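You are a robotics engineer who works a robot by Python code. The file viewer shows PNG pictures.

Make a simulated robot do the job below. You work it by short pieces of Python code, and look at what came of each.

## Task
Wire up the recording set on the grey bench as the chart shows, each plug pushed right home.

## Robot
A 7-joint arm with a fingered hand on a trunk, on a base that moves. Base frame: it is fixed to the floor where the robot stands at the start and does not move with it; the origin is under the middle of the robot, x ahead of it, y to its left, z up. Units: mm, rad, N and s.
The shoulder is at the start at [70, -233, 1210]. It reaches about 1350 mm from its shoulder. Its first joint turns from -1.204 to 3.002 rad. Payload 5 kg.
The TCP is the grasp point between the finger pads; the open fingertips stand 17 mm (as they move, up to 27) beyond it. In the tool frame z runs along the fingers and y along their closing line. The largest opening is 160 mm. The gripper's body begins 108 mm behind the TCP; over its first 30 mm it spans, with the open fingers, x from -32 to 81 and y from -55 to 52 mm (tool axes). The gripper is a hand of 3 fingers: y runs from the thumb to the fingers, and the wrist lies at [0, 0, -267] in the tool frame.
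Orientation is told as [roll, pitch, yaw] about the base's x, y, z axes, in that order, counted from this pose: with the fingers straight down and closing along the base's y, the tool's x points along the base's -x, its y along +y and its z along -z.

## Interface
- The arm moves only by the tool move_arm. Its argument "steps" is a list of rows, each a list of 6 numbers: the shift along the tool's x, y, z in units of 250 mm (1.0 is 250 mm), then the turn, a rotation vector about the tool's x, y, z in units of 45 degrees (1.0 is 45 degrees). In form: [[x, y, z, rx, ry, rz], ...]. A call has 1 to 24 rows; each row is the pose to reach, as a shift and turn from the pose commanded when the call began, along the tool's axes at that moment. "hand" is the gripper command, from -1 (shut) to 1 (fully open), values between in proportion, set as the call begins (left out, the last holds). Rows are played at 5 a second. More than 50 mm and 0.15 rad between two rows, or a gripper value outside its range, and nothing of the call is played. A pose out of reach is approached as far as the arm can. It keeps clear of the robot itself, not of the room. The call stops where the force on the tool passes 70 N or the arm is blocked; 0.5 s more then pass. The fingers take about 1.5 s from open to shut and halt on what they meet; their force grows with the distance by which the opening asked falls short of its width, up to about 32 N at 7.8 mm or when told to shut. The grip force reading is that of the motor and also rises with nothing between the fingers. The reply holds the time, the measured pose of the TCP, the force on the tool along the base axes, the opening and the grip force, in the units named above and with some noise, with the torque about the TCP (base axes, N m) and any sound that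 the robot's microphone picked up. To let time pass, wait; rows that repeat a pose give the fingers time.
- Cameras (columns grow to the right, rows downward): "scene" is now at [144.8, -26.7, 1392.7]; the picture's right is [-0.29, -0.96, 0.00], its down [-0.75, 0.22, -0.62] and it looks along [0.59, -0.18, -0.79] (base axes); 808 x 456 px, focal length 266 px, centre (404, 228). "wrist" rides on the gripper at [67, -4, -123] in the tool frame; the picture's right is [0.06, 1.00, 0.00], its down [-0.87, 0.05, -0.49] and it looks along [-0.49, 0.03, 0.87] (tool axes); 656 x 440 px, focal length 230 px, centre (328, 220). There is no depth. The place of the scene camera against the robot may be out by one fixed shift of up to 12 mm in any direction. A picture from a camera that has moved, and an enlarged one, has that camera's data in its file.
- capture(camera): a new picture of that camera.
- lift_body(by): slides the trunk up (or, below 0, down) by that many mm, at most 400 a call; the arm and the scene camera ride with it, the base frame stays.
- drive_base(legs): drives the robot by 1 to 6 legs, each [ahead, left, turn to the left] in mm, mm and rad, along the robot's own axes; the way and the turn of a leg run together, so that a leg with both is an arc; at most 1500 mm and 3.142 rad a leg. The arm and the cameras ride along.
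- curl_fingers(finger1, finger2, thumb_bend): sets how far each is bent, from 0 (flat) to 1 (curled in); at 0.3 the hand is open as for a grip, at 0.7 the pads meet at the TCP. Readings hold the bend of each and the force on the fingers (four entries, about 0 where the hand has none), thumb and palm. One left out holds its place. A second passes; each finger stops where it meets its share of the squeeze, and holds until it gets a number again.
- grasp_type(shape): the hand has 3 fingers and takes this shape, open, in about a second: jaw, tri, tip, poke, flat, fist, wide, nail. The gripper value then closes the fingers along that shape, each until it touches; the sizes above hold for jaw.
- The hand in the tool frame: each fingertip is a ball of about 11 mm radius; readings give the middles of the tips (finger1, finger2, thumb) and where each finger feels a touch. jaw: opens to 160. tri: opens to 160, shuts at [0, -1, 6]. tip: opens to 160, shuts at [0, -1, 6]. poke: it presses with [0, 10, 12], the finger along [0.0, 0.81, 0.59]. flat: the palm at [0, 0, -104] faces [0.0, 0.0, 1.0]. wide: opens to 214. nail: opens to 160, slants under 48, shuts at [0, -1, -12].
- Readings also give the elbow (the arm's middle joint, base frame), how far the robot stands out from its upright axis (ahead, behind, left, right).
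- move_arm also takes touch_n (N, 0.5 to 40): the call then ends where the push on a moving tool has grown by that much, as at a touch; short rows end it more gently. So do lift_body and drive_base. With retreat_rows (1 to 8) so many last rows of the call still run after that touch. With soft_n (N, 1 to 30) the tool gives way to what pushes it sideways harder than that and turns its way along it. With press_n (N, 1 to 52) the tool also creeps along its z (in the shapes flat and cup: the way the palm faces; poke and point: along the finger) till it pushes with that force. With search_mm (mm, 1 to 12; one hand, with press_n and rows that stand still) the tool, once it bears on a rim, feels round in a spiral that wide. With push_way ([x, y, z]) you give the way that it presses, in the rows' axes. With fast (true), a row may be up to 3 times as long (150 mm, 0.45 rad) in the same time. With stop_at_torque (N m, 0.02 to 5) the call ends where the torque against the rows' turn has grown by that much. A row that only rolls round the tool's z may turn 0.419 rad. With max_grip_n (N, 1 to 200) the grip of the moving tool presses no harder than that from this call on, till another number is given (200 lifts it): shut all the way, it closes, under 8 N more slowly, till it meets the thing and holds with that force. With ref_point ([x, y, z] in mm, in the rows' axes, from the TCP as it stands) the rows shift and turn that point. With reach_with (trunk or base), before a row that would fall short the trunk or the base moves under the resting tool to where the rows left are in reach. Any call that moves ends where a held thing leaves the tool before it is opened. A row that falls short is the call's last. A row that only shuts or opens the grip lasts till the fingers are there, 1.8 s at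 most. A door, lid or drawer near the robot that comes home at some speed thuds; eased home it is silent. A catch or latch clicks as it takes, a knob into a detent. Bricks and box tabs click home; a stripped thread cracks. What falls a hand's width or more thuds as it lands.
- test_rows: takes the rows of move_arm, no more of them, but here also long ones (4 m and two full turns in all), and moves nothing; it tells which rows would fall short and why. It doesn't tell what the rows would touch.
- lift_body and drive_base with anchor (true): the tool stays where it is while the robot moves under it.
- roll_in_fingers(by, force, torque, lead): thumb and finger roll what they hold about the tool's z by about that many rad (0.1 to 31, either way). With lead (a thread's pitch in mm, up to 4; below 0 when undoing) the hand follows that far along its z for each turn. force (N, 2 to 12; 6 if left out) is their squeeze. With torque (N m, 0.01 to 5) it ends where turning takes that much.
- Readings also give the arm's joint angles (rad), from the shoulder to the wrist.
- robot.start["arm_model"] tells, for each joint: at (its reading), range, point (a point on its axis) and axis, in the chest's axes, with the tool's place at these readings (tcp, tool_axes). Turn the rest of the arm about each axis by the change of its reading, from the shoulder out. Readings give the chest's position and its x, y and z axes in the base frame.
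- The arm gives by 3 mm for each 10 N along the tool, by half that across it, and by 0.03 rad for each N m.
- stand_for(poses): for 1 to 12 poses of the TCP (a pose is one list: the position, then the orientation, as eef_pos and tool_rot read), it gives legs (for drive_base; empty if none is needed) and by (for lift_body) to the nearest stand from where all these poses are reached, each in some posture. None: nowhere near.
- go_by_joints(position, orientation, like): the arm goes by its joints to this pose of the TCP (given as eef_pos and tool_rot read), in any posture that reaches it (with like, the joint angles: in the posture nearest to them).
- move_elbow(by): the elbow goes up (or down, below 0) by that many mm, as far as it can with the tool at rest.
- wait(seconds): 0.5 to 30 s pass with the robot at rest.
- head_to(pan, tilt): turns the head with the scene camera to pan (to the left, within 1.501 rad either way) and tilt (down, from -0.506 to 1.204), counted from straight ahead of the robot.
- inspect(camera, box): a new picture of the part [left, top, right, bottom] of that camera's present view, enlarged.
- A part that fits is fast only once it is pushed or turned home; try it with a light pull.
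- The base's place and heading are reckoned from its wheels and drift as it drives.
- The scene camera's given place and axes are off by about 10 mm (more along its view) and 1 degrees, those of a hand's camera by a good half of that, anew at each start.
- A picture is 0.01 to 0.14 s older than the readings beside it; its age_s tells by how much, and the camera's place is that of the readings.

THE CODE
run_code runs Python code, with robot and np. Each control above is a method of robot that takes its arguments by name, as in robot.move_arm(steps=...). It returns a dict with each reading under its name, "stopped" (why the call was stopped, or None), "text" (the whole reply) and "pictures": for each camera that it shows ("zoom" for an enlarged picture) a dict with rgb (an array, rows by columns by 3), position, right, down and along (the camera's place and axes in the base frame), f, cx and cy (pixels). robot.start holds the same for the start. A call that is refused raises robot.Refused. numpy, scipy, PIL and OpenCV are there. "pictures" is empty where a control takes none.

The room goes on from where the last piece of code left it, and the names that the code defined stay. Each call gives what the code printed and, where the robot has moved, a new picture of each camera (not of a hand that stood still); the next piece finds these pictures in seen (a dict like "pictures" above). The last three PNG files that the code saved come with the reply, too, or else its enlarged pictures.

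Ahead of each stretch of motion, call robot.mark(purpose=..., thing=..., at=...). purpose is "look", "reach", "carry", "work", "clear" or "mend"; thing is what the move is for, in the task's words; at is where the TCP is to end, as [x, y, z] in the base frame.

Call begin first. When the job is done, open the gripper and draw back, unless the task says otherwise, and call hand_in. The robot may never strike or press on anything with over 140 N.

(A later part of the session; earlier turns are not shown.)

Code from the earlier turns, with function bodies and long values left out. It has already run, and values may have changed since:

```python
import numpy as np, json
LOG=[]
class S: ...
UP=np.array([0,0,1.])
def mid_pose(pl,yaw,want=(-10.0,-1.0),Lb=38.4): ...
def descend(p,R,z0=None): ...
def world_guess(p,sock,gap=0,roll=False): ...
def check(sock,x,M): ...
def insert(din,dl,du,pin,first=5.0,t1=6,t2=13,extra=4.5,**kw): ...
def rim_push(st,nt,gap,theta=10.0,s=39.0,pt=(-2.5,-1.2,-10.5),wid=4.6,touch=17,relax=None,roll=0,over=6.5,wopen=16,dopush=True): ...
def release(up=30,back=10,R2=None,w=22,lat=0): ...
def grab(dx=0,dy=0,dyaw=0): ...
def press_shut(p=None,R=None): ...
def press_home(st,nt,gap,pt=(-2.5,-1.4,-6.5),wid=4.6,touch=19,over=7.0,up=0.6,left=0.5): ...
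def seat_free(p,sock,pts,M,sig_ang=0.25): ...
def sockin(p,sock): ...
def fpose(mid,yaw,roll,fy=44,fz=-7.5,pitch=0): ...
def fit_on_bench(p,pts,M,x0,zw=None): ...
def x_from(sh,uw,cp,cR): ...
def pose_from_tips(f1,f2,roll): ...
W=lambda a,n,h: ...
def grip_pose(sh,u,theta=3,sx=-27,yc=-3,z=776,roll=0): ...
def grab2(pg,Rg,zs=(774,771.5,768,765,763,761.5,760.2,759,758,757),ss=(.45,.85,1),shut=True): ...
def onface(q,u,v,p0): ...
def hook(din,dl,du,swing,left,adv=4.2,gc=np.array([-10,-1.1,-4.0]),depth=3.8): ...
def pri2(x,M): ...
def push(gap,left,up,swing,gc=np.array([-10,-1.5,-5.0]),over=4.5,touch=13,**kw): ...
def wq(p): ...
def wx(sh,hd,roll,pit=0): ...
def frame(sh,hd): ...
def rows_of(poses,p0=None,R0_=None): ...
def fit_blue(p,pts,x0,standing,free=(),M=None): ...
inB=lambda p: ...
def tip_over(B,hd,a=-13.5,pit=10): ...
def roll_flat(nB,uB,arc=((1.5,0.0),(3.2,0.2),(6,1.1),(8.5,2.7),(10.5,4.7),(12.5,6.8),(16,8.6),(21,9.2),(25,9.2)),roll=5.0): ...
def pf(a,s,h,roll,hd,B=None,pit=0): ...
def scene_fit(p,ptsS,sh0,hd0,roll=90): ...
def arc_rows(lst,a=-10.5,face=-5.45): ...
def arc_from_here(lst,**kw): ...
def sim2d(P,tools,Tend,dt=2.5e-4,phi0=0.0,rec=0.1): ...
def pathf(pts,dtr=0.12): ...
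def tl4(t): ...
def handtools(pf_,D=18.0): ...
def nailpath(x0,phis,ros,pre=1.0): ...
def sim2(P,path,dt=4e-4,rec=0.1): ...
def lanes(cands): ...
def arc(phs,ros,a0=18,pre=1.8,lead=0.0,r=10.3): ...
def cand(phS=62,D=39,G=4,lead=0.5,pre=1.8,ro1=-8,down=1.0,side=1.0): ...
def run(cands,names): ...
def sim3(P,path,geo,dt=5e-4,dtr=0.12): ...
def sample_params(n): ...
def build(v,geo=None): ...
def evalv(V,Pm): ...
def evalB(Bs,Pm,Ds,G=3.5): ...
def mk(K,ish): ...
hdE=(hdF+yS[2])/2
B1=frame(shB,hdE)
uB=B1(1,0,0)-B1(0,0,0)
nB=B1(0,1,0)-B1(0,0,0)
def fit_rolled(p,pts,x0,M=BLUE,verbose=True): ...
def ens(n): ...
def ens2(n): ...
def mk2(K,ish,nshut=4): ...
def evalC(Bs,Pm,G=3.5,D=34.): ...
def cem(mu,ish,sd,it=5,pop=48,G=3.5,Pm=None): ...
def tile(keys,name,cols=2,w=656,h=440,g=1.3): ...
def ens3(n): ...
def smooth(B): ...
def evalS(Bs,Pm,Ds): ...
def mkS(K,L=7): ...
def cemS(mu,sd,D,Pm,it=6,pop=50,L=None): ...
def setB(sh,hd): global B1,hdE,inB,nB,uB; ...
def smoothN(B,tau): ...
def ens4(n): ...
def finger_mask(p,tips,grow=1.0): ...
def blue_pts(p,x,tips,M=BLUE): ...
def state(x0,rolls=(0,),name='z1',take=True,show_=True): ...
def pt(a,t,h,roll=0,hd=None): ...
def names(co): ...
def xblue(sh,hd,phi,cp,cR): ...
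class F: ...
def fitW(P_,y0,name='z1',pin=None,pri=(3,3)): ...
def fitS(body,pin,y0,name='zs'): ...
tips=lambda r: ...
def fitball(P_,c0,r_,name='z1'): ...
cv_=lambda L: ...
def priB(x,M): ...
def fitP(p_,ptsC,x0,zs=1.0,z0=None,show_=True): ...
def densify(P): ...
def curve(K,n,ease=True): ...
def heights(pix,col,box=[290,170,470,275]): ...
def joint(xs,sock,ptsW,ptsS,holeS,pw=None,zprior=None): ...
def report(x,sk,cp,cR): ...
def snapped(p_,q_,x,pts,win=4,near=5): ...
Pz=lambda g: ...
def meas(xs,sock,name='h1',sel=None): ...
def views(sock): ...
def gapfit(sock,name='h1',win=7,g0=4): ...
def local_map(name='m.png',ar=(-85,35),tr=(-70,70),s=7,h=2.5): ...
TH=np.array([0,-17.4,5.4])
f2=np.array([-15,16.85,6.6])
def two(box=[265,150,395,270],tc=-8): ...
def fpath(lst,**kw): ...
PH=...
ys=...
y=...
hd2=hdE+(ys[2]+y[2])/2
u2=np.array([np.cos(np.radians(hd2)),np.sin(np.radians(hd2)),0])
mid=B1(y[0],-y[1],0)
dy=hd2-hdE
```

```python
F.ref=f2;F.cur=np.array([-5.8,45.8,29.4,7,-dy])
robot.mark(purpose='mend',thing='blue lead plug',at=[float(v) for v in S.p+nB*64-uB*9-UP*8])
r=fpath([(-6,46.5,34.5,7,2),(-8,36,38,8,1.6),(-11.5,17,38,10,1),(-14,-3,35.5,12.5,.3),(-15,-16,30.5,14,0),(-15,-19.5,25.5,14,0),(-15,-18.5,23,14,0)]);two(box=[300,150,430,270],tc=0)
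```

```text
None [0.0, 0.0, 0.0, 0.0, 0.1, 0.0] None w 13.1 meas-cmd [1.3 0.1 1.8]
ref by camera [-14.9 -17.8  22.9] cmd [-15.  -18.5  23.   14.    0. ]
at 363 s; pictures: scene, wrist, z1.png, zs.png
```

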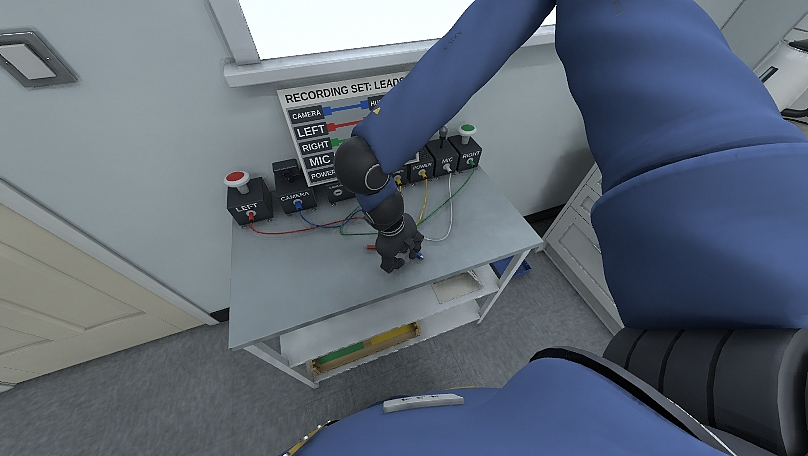

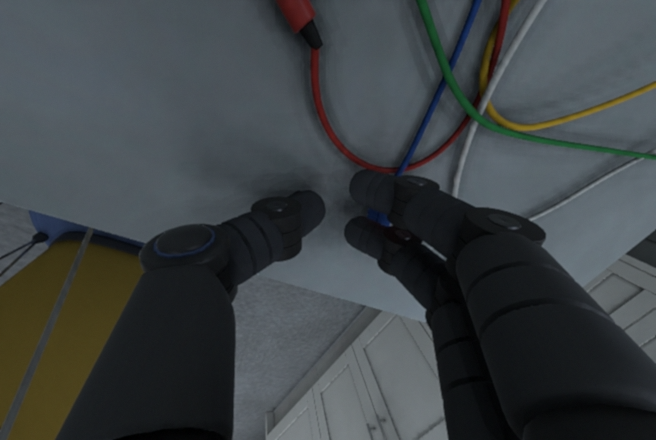

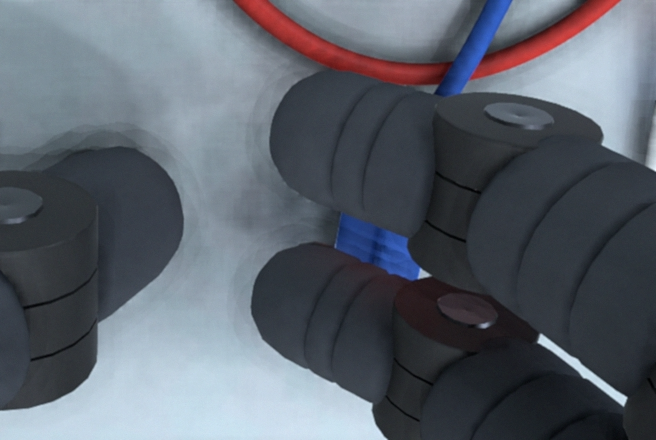

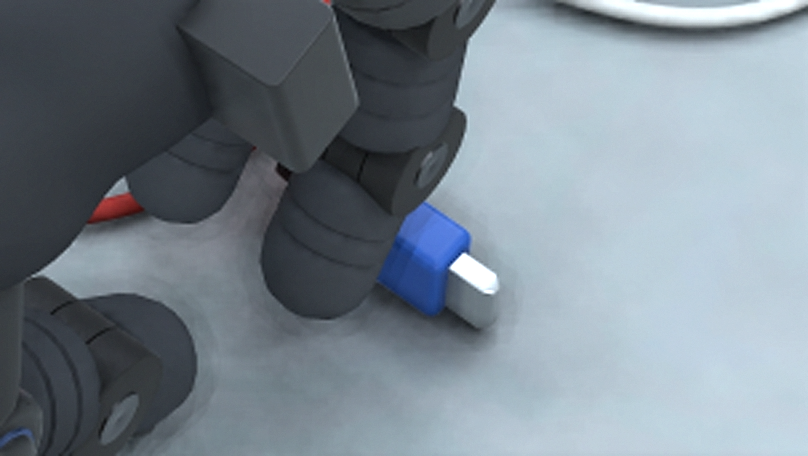

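```python
import time, inspect as _ins
two(box=[300,150,430,270],tc=8)
```

```text
ref by camera [-14.9 -17.8  22.9] cmd [-15.  -18.5  23.   14.    0. ]
at 363 s; pictures: z1.png, zs.png
```

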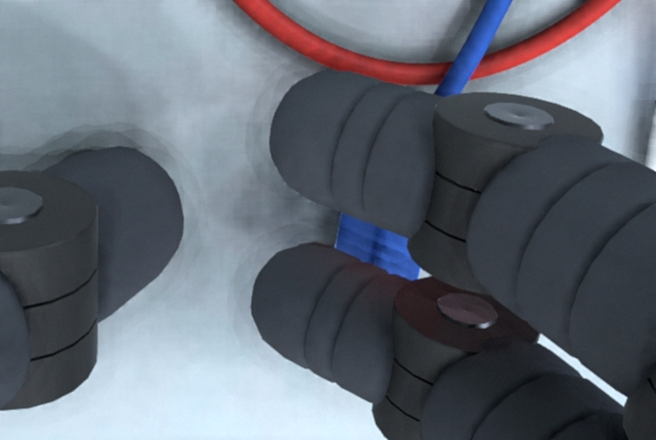

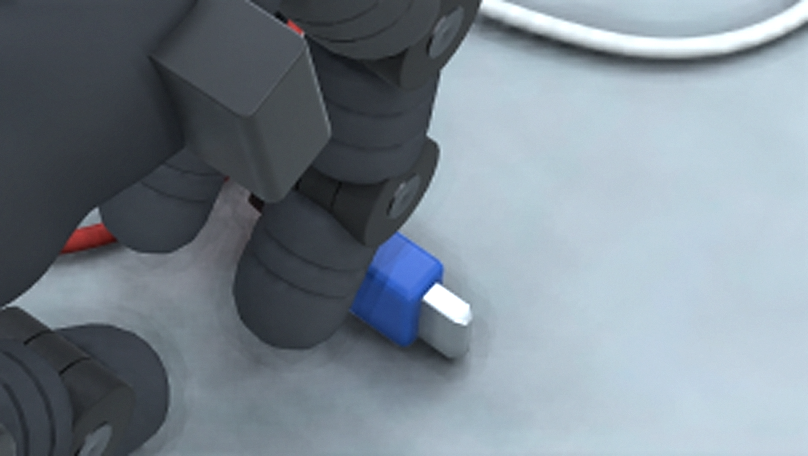

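```python
S.thing='blue lead plug'
pv=5.5
L=[(-15,tp+pv-.3,h,14,0) for tp,h in [(-21,22),(-18.5,22.6),(-15.8,24.1),(-13,25.5),(-10,26.5),(-7,27.1),(-3.3,27.5),(0.5,27.3),(4,27)]]
d=np.array(L[-1])-F.cur
robot.mark(purpose='work',thing=S.thing,at=[float(v) for v in S.p-nB*d[1]+UP*d[2]])
r=fpath(L)
print(r['wrist_force'])
two(box=[300,150,430,270],tc=8)
```

```text
None [0.1, 0.2, 0.0, 0.0, 0.1, 0.0] None w 13.1 meas-cmd [ 2.1 -0.8  1.8]
[0.6, 0.4, -0.4]
ref by camera [-15.3   9.6  26.8] cmd [-15.    9.2  27.   14.    0. ]
at 365 s; pictures: scene, wrist, z1.png, zs.png
```

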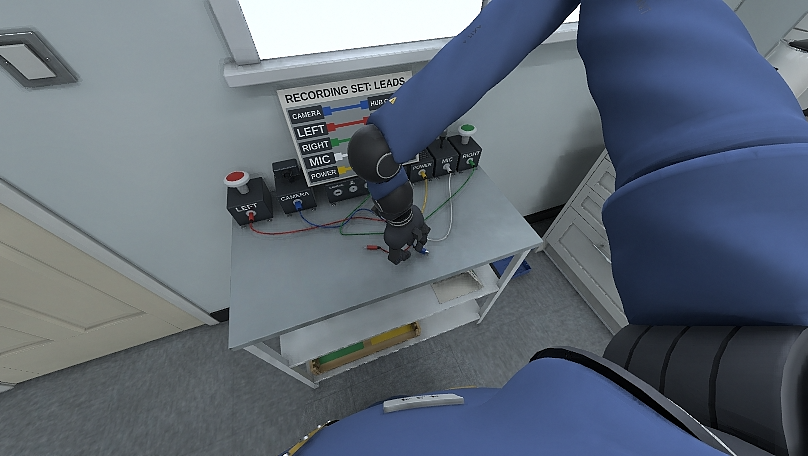

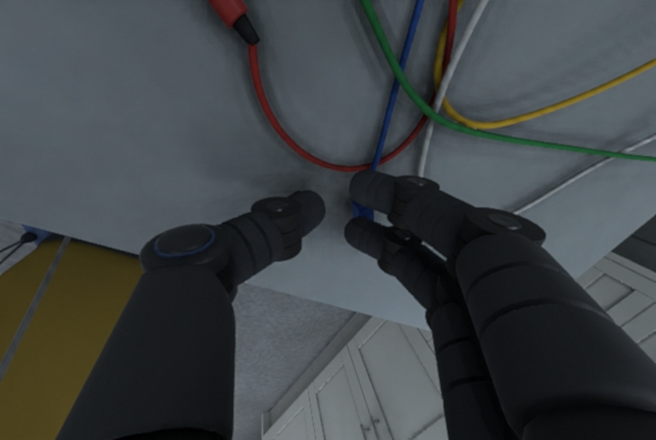

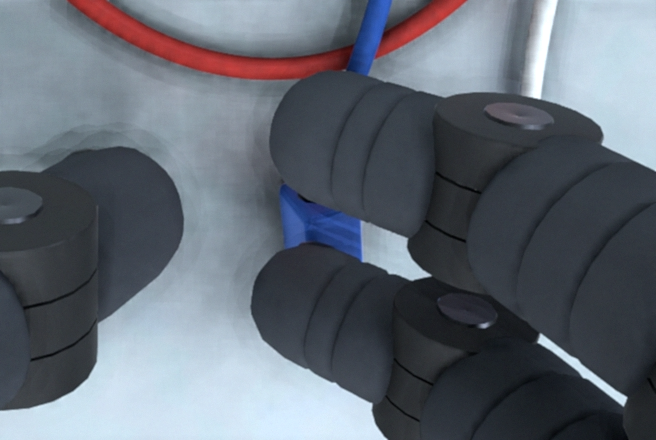

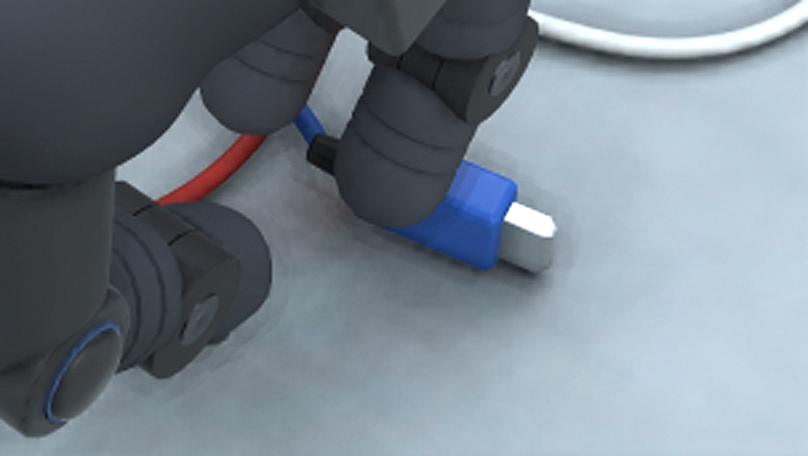

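```python
ys=fitS([(466,160),(490,169),(512,179),(517,190),(496,262),(489,269),(440,251),(400,233)],[(517,203),(535,209),(550,215),(557,231),(552,262),(541,273),(520,266),(502,259)],[-14,12,10,10])
Pw=np.array([(281,190),(282,215),(285,243),(361,222),(362,240),(362,258)],float)
yw,xw=fitW(Pw,[ys[0],ys[1],ys[2],ys[3]])
```

```text
scene: mid a,t [-12.4  20.3] dhd 10.7 PHI 0.5 pivot t 25.7 cost 7.8
wrist: mid a,t [-12.8  19.4] dhd 11.4 PHI -2.0 dh -0.0 pivot t 25.2 cost 0.2
at 365 s; pictures: o2.png, o1.png
```

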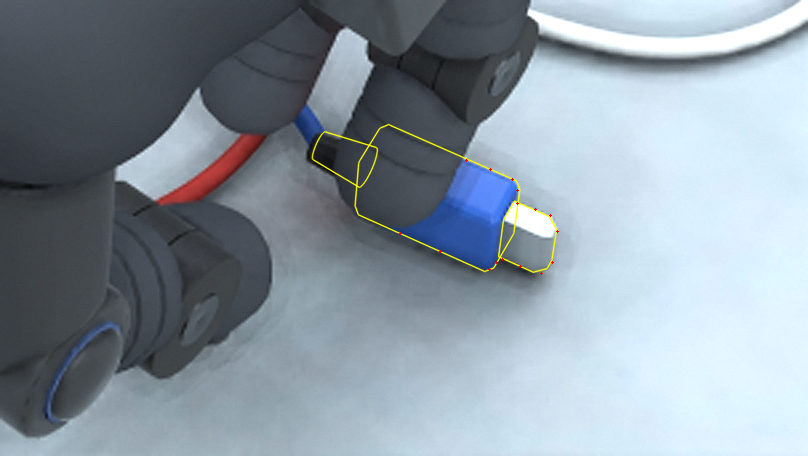

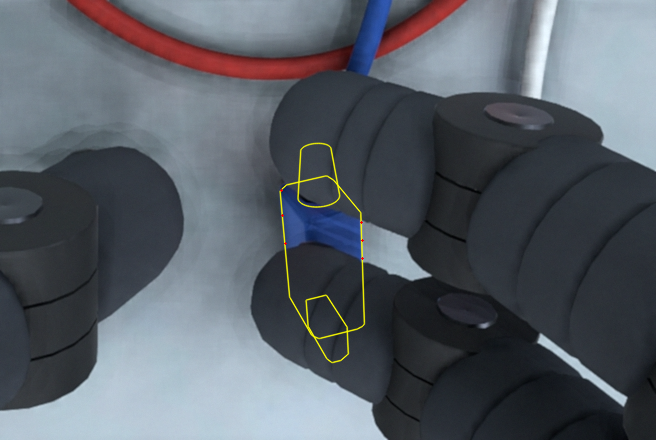

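```python
F.cur=np.array([-15.3,9.6,26.8,14,0])
Pm_=np.array([-13.7,19.4]);e_=np.array([-np.sin(np.radians(11)),np.cos(np.radians(11))])
def sh_(s,h): q=Pm_+(-5.5-s)*e_;return (q[0],q[1],h,14,0)
L=[(-14.8,11,29.2,14,0),(-14.3,20,30,14,0),(-15.5,30,29,14,0),(-17,36.5,24.5,14,0),sh_(-24.3,19),sh_(-23.5,16.8)]+[sh_(*k) for k in [(-21.2,17.1),(-19.6,19.1),(-17.9,21.1),(-15.9,22.8),(-13.8,24.2),(-11.6,25.3),(-9.3,26.3),(-7,26.9)]]
d=np.array(L[-1])-F.cur
robot.mark(purpose='mend',thing=S.thing,at=[float(v) for v in S.p+uB*d[0]-nB*d[1]+UP*d[2]])
r=fpath(L)
print(r['wrist_force'])
two(box=[300,150,430,270],tc=12)
```

```text
None [0.0, 0.2, 0.1, 0.0, 0.0, 0.0] None w 12.3 meas-cmd [ 1.2 -0.8  3.2]
[0.5, 0.4, -0.1]
ref by camera [-14.3  21.5  26.1] cmd [-13.98621349  20.87244078  26.9         14.           0.        ]
at 368 s; pictures: scene, wrist, z1.png, zs.png
```

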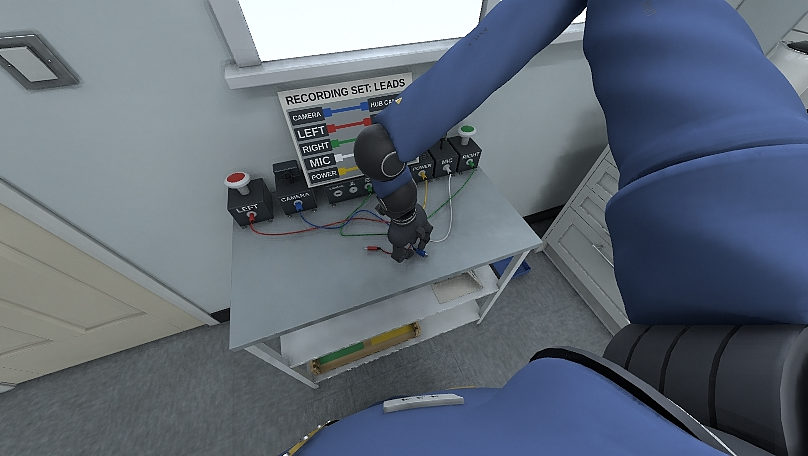

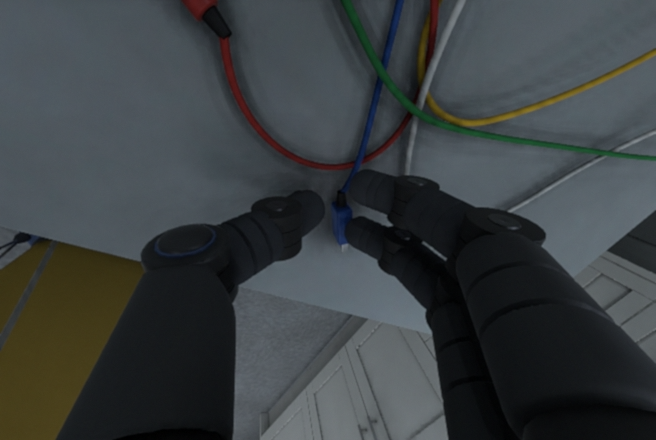

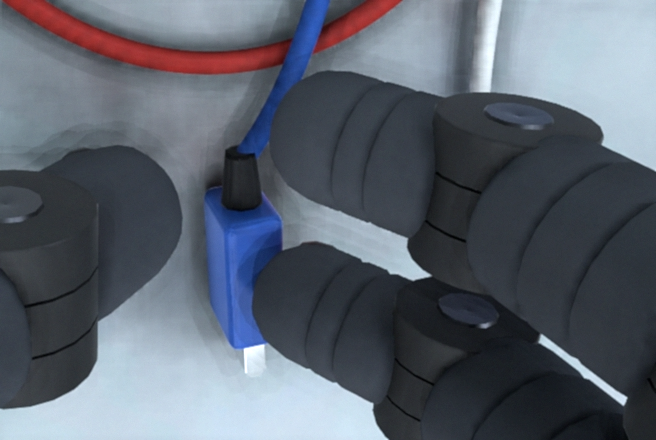

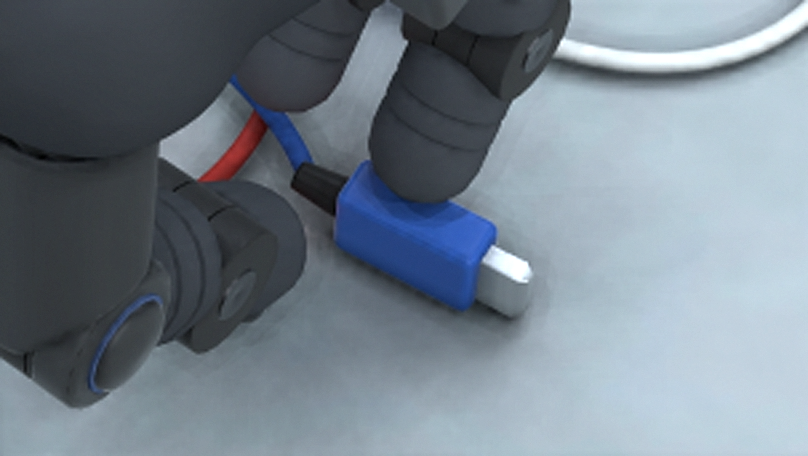

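```python
ys=fitS([(362,162),(338,196),(335,245),(380,269),(420,289),(462,310),(473,304),(496,226),(455,202),(496,243)],[(497,247),(525,259),(532,272),(528,305),(518,318),(497,310),(478,300)],[-14,12,10,0])
Pw=np.array([(207,190),(205,215),(207,255),(211,300),(232,345),(248,348),(265,345),(281,220),(283,245),(266,194)],float)
yw,xw=fitW(Pw,[ys[0],ys[1],ys[2],ys[3]],pin=np.array([(244,352),(245,372),(265,371),(265,352)],float))
```

```text
scene: mid a,t [-10.7  15.5] dhd 6.9 PHI 1.3 pivot t 20.7 cost 9.4
wrist: mid a,t [-12.5  14.6] dhd 7.7 PHI -2.1 dh 1.0 pivot t 20.3 cost 12.5
at 368 s; pictures: o2.png, o1.png
```

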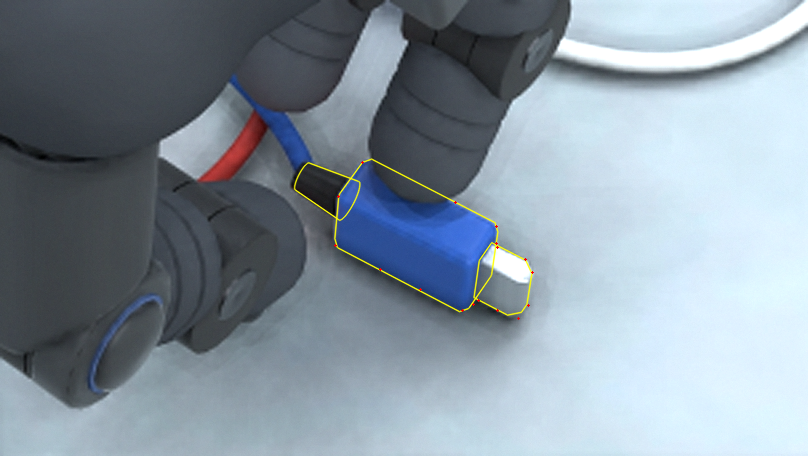

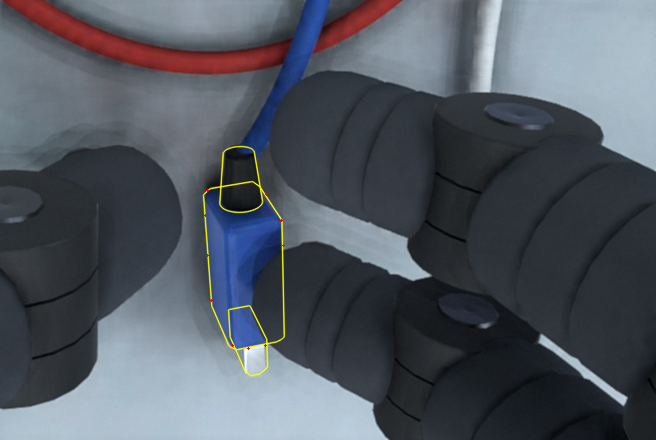

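```python
import linecache
ks=[k for k in linecache.cache if k.startswith('<')]
print(len(ks),ks[:3],ks[-3:], fpath.__code__.co_filename, xblue.__code__.co_filename)
for i,r_ in enumerate(LOG):
    if r_['t']>225: print(i,round(r_['t'],1),np.round(r_['eef_pos'],0),np.degrees(r_['tool_rot']).round(0),'F',r_['wrist_force'],'w',r_['width'],r_['shape'],str(r_['stopped'])[:25])
```

```text
0 [] [] code271 code227
95 225.8 [680.  94. 806.] [ 0.  0. 25.] F [0.0, 0.7, -1.1] w 0.0 nail stopped in row 15: the he
96 227.1 [725.  93. 778.] [-0.  0. 40.] F [-0.4, 0.8, -0.1] w 18.9 nail None
97 229.4 [727.  91. 759.] [ 0.  0. 46.] F [0.0, 0.5, -0.3] w 18.9 nail None
98 231.3 [726.  91. 759.] [ 0.  0. 46.] F [0.2, 1.7, 1.7] w 4.8 nail None
99 234.8 [716. 246. 800.] [-0. -1. -1.] F [0.0, 0.5, 0.0] w 2.5 nail None
100 235.8 [724. 246. 798.] [ 0. -2. -1.] F [-0.6, 0.0, -0.4] w 2.5 nail None
101 237.6 [731. 246. 796.] [ 0. -2. -1.] F [-1.1, 1.9, 1.4] w 2.4 nail None
102 238.9 [736. 246. 796.] [ 0. -2.  4.] F [-1.6, -2.2, 1.0] w 1.7 nail None
103 241.3 [744. 248. 797.] [ 0. -2.  7.] F [-12.0, -3.4, 2.1] w 0.0 nail None
104 242.3 [741. 247. 800.] [ 0. -2.  7.] F [0.5, 1.2, 0.4] w 19.0 nail None
105 244.4 [671. 164. 843.] [-0. -0. 51.] F [0.7, 0.6, 0.5] w 19.8 nail None
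106 249.0 [ 514. -149.  786.] [  -0.    0. -149.] F [0.5, -0.4, 0.5] w 39.0 nail None
107 251.4 [ 507. -133.  773.] [  -0.   10. -148.] F [0.5, -0.5, -0.4] w 39.0 nail None
108 252.4 [ 507. -140.  792.] [   2.    6. -150.] F [0.8, 0.1, 0.6] w 39.0 nail None
109 253.4 [ 518. -188.  798.] [   5.    0. -152.] F [0.1, 0.4, 0.1] w 63.4 nail None
110 255.6 [ 520. -186.  791.] [   5.    0. -152.] F [0.4, 0.0, 2.5] w 65.5 nail stopped in row 8: the for
111 257.9 [ 506. -164.  786.] [  10.    0. -152.] F [-1.0, -0.2, -0.4] w 65.4 nail None
112 259.2 [ 516. -152.  767.] [   6.    4. -149.] F [0.4, -1.1, 0.4] w 22.7 nail None
113 261.6 [ 501. -132.  776.] [  18.    0. -149.] F [-0.3, -0.5, 0.7] w 18.7 nail None
114 263.9 [ 500. -132.  769.] [  18.   -0. -153.] F [0.1, 0.7, 0.3] w 18.4 nail stopped in row 8: the for
115 266.0 [ 504. -142.  766.] [  10.    0. -153.] F [0.1, -0.2, -0.3] w 19.2 nail None
116 267.3 [ 501. -135.  805.] [  10.    0. -153.] F [0.5, 0.2, 0.3] w 19.2 nail None
117 270.3 [ 498. -126.  796.] [  16.    0. -153.] F [-0.4, 0.1, 0.4] w 34.4 jaw None
118 273.8 [ 499. -128.  787.] [  16.    0. -154.] F [-0.5, -0.8, 1.3] w 14.8 jaw stopped in row 8: the for
119 275.5 [ 504. -139.  784.] [  12.    0. -154.] F [0.2, 0.2, 1.0] w 14.1 jaw None
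120 277.5 [ 507. -143.  781.] [   7.    0. -154.] F [-0.4, -1.0, 0.4] w 7.1 jaw stopped in row 6: the for
121 279.5 [ 505. -141.  802.] [  -3.    0. -154.] F [0.3, 0.2, 0.3] w 22.1 jaw None
122 281.0 [ 498. -132.  792.] [  20.    0. -150.] F [-1.1, 0.3, 0.3] w 13.7 jaw None
123 282.3 [ 497. -132.  788.] [  20.    0. -150.] F [-0.1, -0.1, 0.7] w 13.9 jaw stopped in row 4: the for
124 284.6 [ 504. -142.  784.] [  16.    0. -150.] F [0.2, 0.2, 1.2] w 13.5 jaw None
125 286.7 [ 506. -143.  779.] [  -2.    0. -150.] F [0.7, -0.5, 0.6] w 15.0 jaw None
126 288.2 [ 503. -124.  791.] [  19.    0. -156.] F [0.4, -0.6, 0.3] w 15.0 jaw None
127 290.4 [ 514. -143.  799.] [   4.    0. -157.] F [0.3, 0.4, 0.2] w 14.4 jaw None
128 292.0 [ 505. -114.  792.] [  20.   -0. -161.] F [-0.5, -0.1, -0.4] w 14.4 jaw None
129 293.2 [ 507. -119.  789.] [  20.   -0. -161.] F [0.1, -0.5, 4.1] w 15.6 jaw None
130 294.6 [ 507. -124.  789.] [  20.   -0. -161.] F [0.2, -0.9, 2.3] w 14.8 jaw None
131 295.6 [ 512. -134.  790.] [   0.    0. -160.] F [1.1, -1.4, 0.0] w 14.8 jaw None
132 297.9 [ 506. -156.  792.] [   0.    0. -160.] F [0.3, 0.1, 0.2] w 14.8 jaw None
133 299.1 [ 511. -171.  790.] [  -0.   -0. -160.] F [-0.7, -0.1, 0.6] w 14.8 jaw None
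134 300.9 [ 494. -120.  786.] [  14.    0. -142.] F [0.6, -0.8, -0.1] w 14.7 jaw None
135 303.1 [ 510. -144.  790.] [  14.    0. -143.] F [-0.1, -0.1, 1.0] w 14.7 jaw None
136 304.7 [ 514. -151.  788.] [  14.    0. -142.] F [-0.2, 0.8, 2.1] w 15.1 jaw None
137 310.4 [ 516. -151.  791.] [  14.    0. -142.] F [0.7, 0.3, -0.1] w 15.1 jaw None
138 311.9 [ 511. -160.  789.] [  14.    0. -142.] F [0.0, -0.2, -0.4] w 9.9 jaw None
139 314.1 [ 517. -169.  784.] [  11.    0. -142.] F [0.9, 0.4, 0.0] w 11.8 jaw None
140 315.4 [ 519. -173.  781.] [   1.    0. -143.] F [0.3, -1.3, 1.7] w 12.0 jaw None
141 317.6 [ 520. -172.  788.] [   1.    0. -143.] F [0.4, -0.3, -0.8] w 11.6 jaw None
142 319.1 [ 538. -212.  801.] [  -0.    0. -140.] F [-0.3, 1.0, -0.1] w 11.6 jaw None
143 321.0 [ 544. -207.  789.] [  -0.    0. -140.] F [1.0, -0.6, 1.5] w 11.1 jaw None
144 324.9 [593. -35. 824.] [  0.   0. 108.] F [0.4, 1.0, -0.5] w 10.5 jaw None
145 328.4 [732. 112. 807.] [1. 1. 9.] F [0.1, -0.8, 0.1] w 7.4 jaw None
146 330.6 [749. 111. 809.] [4. 4. 8.] F [-1.6, -0.4, 0.7] w 7.3 jaw stopped in row 9: the for
147 332.6 [752. 110. 810.] [4. 4. 8.] F [-2.0, -1.4, 0.8] w 6.8 jaw stopped in row 6: the for
148 334.7 [753. 109. 810.] [ 5.  4. 14.] F [-12.1, -1.9, 1.7] w 6.8 jaw None
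149 336.8 [754. 108. 810.] [ 4.  4. 14.] F [-4.3, -2.3, 0.4] w 6.8 jaw None
150 339.4 [748. 112. 810.] [ 0. -0. 14.] F [0.5, -1.1, 0.0] w 15.5 jaw None
151 340.2 [746. 110. 808.] [ 0. -0. 14.] F [-0.1, -0.2, -0.3] w 16.1 jaw None
152 343.6 [750. 110. 806.] [ 0.  0. 14.] F [-4.3, -0.2, 0.8] w 10.3 jaw stopped in row 12: the fo
153 345.1 [742. 111. 832.] [ 0. -0. 14.] F [0.8, 0.1, 0.4] w 20.9 jaw None
154 348.7 [602. -76. 842.] [  0.   0. 125.] F [-1.1, -0.3, 0.4] w 13.3 jaw None
155 351.9 [ 568. -235.  797.] [ -10.   -0. -137.] F [-0.6, -0.4, 0.3] w 13.3 jaw None
156 353.3 [ 564. -232.  788.] [  -8.   -0. -137.] F [0.1, -1.0, 0.9] w 13.3 jaw None
157 355.2 [ 550. -214.  792.] [  -8.   -0. -137.] F [0.5, -0.4, -0.3] w 13.3 jaw None
158 357.1 [ 540. -208.  798.] [   7.    0. -144.] F [1.3, -0.3, 3.6] w 12.4 jaw None
159 360.7 [ 534. -206.  796.] [   7.    0. -144.] F [0.6, -1.0, 0.2] w 12.7 jaw None
160 362.5 [ 506. -147.  785.] [  14.   -0. -146.] F [-0.6, 0.0, -0.3] w 13.1 jaw None
161 364.7 [ 522. -170.  789.] [  14.   -0. -146.] F [0.6, 0.4, -0.4] w 13.1 jaw None
162 368.0 [ 527. -180.  790.] [  14.   -0. -146.] F [0.5, 0.4, -0.1] w 12.3 jaw None
at 368 s; pictures: none, as the robot has not moved
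```

```python
ks=sorted([k for k in linecache.cache if k.startswith('code')],key=lambda k:int(k[4:]) if k[4:].isdigit() else 0)
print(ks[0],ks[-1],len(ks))
out=''
for k in ks:
    n=int(k[4:])
    src=''.join(linecache.getlines(k))
    if 222<=n<=262 and ('play(' in src or 'go(' in src or 'fpath(' in src or 'grasp_type' in src):
        out+='#### '+k+'\n'+src+'\n'
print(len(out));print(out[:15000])
```

```text
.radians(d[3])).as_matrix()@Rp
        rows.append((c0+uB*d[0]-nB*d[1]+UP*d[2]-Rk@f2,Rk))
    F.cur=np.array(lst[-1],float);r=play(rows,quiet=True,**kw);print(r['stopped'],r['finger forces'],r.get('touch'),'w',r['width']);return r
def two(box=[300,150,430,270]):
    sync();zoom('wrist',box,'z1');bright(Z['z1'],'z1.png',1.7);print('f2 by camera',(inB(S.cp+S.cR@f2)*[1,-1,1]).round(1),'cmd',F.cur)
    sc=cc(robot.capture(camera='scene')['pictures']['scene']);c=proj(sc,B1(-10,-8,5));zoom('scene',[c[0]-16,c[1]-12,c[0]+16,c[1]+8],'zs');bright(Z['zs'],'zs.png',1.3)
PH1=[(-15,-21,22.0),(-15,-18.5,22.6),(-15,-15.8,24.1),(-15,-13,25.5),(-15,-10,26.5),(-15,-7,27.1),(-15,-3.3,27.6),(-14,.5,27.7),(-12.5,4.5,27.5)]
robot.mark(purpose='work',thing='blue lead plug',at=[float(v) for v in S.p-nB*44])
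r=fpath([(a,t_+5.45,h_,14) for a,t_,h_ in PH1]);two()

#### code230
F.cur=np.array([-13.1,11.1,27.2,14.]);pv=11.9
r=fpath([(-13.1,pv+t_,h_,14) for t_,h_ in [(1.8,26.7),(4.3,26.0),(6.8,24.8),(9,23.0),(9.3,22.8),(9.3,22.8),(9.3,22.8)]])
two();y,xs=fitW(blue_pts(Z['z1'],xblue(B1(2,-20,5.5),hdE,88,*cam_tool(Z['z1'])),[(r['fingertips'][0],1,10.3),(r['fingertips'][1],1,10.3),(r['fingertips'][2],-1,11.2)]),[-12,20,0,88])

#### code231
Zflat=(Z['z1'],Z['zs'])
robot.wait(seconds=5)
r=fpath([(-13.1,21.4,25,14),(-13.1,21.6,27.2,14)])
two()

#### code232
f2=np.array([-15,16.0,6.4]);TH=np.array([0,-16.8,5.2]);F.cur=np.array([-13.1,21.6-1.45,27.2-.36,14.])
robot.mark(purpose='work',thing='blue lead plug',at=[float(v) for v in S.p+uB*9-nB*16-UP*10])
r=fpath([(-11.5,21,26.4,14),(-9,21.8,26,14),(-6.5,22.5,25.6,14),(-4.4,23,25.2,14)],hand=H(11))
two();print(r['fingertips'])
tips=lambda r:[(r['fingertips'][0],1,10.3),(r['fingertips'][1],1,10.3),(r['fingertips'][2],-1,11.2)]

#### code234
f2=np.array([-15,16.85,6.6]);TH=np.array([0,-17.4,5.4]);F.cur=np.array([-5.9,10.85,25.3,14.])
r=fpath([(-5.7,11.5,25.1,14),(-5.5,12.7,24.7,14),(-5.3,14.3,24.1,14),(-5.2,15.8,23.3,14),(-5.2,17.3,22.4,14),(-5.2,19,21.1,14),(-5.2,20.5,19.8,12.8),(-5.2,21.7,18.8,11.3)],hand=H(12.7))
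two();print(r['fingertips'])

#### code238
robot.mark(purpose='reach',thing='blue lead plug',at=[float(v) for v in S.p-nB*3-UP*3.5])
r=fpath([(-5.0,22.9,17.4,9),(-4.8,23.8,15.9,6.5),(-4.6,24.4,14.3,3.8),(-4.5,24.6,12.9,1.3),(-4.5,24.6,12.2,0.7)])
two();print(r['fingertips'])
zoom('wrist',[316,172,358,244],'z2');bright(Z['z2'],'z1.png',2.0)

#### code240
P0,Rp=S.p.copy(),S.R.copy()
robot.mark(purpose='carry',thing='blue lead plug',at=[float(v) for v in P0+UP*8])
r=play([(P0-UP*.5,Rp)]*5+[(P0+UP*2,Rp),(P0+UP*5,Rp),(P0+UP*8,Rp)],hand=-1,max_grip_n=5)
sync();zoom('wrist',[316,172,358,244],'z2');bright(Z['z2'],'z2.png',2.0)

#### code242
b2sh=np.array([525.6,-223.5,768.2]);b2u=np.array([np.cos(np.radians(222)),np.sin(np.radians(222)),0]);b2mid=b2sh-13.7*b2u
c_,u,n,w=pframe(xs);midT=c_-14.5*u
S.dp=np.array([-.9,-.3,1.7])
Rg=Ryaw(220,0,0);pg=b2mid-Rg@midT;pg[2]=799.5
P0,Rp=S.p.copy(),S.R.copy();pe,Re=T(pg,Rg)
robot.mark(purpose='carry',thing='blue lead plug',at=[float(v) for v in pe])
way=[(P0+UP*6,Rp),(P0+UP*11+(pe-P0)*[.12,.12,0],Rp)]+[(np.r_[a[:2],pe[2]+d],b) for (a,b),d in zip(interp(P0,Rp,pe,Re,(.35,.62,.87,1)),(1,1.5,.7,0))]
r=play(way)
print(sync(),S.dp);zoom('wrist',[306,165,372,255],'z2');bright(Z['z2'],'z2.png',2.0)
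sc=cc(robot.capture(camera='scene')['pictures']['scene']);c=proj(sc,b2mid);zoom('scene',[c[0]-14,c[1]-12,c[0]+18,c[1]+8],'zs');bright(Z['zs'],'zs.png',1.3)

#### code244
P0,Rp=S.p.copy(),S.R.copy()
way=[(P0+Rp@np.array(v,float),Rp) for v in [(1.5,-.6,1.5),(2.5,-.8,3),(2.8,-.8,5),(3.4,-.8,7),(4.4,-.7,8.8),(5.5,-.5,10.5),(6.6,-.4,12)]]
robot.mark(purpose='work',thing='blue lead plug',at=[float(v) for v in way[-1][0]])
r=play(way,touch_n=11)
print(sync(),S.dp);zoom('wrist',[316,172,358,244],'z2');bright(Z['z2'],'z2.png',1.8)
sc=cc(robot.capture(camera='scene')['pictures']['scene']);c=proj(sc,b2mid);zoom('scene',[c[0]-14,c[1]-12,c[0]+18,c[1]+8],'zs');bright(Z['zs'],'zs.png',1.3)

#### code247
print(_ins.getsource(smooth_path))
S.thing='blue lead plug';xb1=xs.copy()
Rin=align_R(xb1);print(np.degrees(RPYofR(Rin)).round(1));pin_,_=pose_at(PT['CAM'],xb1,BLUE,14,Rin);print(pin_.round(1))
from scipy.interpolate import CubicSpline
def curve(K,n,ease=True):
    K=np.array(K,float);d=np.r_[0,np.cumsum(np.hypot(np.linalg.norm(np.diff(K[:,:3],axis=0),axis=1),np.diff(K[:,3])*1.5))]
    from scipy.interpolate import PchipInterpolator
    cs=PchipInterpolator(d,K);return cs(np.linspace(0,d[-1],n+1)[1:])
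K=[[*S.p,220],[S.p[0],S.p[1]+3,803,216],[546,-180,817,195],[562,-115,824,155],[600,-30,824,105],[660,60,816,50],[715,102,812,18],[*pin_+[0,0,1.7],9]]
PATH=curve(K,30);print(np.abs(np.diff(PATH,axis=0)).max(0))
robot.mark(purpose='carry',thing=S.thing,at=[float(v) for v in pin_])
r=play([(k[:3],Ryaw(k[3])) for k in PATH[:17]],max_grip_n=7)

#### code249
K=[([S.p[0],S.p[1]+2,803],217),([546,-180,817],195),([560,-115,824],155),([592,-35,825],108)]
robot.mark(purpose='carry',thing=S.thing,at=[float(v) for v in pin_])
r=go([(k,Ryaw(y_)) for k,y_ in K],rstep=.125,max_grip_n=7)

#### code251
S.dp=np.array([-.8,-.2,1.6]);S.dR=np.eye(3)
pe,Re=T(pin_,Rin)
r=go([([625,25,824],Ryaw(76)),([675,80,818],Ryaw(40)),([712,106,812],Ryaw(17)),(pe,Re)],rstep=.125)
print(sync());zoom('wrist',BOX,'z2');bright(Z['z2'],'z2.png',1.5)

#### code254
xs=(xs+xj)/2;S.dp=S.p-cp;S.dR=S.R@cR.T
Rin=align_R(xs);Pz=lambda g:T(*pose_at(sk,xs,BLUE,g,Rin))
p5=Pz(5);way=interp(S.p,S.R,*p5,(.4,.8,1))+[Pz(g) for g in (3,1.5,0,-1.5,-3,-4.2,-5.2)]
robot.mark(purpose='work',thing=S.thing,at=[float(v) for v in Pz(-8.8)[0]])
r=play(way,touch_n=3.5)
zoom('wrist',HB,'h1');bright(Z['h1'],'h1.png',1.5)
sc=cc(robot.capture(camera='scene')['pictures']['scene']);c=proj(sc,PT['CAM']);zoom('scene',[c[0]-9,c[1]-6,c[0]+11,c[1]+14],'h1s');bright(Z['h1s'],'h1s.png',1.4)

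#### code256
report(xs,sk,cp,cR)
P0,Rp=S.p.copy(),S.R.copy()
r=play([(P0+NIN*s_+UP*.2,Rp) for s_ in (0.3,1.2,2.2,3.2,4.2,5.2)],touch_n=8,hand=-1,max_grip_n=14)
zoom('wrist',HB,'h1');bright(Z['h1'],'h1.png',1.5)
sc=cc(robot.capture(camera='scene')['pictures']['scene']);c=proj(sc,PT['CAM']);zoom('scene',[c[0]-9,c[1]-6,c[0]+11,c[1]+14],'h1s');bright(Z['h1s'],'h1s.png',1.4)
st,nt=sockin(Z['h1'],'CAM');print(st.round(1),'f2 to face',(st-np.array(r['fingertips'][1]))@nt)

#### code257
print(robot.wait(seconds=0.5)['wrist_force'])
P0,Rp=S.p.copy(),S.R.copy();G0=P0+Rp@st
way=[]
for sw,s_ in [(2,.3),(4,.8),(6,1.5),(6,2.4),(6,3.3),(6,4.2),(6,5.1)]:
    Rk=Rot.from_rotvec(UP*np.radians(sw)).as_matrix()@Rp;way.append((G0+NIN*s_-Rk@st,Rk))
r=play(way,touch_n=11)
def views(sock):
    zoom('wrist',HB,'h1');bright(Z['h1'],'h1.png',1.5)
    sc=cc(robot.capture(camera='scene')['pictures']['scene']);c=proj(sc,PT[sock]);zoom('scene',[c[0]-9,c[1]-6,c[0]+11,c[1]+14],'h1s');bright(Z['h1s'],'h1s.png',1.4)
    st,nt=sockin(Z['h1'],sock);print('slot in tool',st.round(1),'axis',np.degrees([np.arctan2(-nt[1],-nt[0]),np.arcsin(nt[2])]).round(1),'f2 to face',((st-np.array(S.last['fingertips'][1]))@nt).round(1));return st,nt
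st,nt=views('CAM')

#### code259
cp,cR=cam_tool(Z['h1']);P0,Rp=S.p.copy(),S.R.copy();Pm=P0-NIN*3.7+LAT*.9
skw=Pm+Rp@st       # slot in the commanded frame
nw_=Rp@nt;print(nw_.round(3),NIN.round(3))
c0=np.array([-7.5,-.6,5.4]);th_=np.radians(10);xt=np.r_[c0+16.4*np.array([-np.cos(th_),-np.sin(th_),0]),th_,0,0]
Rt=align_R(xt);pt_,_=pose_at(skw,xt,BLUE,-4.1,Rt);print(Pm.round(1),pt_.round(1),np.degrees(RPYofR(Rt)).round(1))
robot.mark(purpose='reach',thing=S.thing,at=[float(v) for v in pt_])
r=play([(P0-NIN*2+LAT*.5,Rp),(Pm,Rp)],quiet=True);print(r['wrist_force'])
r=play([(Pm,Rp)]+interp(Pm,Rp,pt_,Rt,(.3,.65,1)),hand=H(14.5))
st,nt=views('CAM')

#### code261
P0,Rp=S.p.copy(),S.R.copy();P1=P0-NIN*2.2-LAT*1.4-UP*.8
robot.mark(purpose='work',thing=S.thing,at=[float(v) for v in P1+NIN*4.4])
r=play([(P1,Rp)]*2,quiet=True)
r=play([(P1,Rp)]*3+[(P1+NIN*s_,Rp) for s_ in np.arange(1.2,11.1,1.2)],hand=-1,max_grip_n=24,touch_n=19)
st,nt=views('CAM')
at 368 s; pictures: none, as the robot has not moved
```

```python
out=''
for k in ks:
    n=int(k[4:])
    src=''.join(linecache.getlines(k))
    if 168<=n<=229 and ('play(' in src or 'go(' in src or 'fpath(' in src or 'grasp_type' in src):
        out+='#### '+k+'\n'+'\n'.join(l for l in src.split('\n') if not l.startswith(('sc=cc','zoom(','print(sync')))+'\n'
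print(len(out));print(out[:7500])
```

```text
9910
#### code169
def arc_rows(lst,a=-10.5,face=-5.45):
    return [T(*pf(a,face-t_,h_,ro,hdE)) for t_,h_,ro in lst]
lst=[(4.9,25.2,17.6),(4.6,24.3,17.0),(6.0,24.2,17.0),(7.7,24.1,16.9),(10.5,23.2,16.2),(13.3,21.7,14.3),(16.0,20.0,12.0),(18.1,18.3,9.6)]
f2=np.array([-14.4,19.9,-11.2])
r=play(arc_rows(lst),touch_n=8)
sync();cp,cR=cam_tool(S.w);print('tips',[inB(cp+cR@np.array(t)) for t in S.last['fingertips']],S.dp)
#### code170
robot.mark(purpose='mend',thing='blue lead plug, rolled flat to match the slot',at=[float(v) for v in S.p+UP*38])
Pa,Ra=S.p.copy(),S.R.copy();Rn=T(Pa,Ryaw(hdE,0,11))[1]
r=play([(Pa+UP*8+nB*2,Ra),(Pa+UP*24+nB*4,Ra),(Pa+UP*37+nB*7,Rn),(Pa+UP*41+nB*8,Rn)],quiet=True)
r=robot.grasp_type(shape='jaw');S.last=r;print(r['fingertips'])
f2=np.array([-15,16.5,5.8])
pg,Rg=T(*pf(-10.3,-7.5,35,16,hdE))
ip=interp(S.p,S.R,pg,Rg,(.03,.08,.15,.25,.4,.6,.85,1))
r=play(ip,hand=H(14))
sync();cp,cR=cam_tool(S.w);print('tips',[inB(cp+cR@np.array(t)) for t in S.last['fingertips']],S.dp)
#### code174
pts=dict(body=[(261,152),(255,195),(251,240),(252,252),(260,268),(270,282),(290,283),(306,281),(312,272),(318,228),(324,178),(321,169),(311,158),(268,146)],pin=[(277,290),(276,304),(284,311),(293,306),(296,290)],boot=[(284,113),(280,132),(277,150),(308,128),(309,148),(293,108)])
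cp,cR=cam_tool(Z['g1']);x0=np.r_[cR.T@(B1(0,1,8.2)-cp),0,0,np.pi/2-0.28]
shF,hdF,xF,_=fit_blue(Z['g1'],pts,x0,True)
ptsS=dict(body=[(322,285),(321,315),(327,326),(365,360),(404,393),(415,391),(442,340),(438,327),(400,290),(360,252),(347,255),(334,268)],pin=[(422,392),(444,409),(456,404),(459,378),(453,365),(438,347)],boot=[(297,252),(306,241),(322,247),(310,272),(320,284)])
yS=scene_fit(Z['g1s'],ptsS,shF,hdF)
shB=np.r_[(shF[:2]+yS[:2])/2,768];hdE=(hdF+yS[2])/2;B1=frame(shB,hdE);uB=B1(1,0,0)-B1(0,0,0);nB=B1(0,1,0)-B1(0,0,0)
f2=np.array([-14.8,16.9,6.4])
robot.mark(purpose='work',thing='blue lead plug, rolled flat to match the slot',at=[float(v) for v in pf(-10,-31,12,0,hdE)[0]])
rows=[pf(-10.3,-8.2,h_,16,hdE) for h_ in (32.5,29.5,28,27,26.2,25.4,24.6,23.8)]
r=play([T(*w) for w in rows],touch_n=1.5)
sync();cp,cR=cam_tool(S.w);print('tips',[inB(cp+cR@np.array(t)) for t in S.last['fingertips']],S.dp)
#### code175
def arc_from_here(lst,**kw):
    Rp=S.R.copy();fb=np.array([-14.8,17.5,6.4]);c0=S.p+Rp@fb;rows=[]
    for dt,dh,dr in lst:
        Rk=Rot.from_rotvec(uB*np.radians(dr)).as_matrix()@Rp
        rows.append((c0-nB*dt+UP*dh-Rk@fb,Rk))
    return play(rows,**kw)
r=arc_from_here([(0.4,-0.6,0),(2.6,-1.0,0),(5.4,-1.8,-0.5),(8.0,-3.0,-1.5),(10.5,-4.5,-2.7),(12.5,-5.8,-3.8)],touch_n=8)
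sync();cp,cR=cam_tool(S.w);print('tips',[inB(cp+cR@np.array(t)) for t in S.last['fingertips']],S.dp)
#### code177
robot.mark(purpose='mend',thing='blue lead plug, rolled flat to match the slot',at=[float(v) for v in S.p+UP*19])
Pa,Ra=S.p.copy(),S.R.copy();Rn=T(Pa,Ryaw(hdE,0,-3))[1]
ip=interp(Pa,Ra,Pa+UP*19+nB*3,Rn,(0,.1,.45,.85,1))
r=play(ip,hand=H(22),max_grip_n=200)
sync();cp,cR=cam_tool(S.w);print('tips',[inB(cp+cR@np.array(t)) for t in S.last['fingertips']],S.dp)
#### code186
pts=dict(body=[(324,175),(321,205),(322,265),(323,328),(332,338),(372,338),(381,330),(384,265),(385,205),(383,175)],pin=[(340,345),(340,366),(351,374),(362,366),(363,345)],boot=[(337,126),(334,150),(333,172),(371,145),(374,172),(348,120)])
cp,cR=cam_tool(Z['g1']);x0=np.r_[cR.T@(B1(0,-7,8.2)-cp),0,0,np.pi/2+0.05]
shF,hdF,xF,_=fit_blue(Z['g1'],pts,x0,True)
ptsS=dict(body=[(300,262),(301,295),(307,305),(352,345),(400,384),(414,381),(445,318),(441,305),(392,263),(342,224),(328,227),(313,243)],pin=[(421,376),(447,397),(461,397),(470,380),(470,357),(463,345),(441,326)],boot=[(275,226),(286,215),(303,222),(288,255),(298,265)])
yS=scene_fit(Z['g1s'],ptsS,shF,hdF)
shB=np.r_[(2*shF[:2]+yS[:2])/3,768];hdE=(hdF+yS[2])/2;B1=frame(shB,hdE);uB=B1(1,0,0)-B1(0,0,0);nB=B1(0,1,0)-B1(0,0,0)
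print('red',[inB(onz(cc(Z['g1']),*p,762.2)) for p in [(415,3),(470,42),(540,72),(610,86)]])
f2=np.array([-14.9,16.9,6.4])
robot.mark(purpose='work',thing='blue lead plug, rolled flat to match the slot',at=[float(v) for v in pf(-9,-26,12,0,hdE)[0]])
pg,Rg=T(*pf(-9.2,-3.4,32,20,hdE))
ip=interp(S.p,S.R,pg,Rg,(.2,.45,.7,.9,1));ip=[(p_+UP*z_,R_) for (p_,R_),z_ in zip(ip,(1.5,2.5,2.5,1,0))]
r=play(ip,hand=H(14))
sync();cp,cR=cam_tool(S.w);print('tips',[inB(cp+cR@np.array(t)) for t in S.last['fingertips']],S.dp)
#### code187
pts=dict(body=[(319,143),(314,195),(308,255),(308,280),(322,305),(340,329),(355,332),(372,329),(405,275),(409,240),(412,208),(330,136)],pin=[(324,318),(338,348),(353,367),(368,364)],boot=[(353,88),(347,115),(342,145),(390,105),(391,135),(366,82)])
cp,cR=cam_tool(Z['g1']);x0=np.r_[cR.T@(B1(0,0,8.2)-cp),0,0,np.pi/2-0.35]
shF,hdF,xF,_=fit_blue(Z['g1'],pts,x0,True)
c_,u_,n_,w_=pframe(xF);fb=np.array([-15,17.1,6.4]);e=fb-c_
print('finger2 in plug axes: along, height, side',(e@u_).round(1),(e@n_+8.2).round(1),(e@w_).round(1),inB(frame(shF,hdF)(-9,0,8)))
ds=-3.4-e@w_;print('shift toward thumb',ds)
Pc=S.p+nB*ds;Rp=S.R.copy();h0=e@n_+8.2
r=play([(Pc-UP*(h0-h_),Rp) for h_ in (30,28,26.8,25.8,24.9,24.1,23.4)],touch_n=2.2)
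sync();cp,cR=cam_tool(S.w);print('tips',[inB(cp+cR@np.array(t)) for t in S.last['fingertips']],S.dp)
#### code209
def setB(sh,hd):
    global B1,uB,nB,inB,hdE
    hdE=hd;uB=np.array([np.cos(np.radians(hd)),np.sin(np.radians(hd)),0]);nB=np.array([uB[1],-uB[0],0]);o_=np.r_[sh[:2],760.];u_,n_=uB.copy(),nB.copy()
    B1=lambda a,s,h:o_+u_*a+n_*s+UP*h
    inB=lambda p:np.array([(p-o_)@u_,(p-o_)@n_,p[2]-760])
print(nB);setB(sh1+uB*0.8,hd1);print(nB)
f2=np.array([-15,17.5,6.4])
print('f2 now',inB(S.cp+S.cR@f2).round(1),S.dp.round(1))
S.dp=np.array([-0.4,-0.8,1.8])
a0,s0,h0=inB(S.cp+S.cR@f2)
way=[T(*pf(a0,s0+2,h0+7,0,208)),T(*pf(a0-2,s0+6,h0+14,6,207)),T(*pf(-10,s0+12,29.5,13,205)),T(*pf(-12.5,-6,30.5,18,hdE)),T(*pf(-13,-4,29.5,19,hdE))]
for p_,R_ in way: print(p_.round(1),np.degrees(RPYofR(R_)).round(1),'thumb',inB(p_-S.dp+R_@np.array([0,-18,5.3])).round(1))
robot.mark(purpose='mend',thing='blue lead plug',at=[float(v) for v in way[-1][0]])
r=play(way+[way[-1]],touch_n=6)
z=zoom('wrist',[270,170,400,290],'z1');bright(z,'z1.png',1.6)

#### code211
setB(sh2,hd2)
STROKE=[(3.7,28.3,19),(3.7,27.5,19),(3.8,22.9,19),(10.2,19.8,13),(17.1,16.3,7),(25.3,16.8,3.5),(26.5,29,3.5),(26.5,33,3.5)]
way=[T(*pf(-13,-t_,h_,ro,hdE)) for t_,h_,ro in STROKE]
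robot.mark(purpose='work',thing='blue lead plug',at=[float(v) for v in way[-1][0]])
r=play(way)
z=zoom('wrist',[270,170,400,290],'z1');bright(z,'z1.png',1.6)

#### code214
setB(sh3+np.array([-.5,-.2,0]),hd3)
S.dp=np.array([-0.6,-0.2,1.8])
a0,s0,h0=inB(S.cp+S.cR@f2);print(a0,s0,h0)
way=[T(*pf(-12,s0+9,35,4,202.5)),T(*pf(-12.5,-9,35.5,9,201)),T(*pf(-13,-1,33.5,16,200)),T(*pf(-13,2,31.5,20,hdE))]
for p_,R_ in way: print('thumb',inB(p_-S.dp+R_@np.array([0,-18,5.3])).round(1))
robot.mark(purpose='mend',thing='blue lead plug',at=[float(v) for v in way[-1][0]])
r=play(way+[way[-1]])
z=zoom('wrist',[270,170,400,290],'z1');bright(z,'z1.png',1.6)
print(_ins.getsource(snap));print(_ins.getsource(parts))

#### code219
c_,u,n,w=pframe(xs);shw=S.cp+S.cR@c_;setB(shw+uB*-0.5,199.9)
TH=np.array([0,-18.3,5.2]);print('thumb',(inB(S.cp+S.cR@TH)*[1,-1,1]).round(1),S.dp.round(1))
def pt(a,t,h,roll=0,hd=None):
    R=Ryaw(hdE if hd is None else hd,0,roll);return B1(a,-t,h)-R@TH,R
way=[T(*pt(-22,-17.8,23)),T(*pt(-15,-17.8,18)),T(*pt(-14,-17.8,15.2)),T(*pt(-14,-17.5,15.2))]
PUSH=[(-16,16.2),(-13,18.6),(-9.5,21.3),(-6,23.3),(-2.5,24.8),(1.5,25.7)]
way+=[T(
at 368 s; pictures: none, as the robot has not moved
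```

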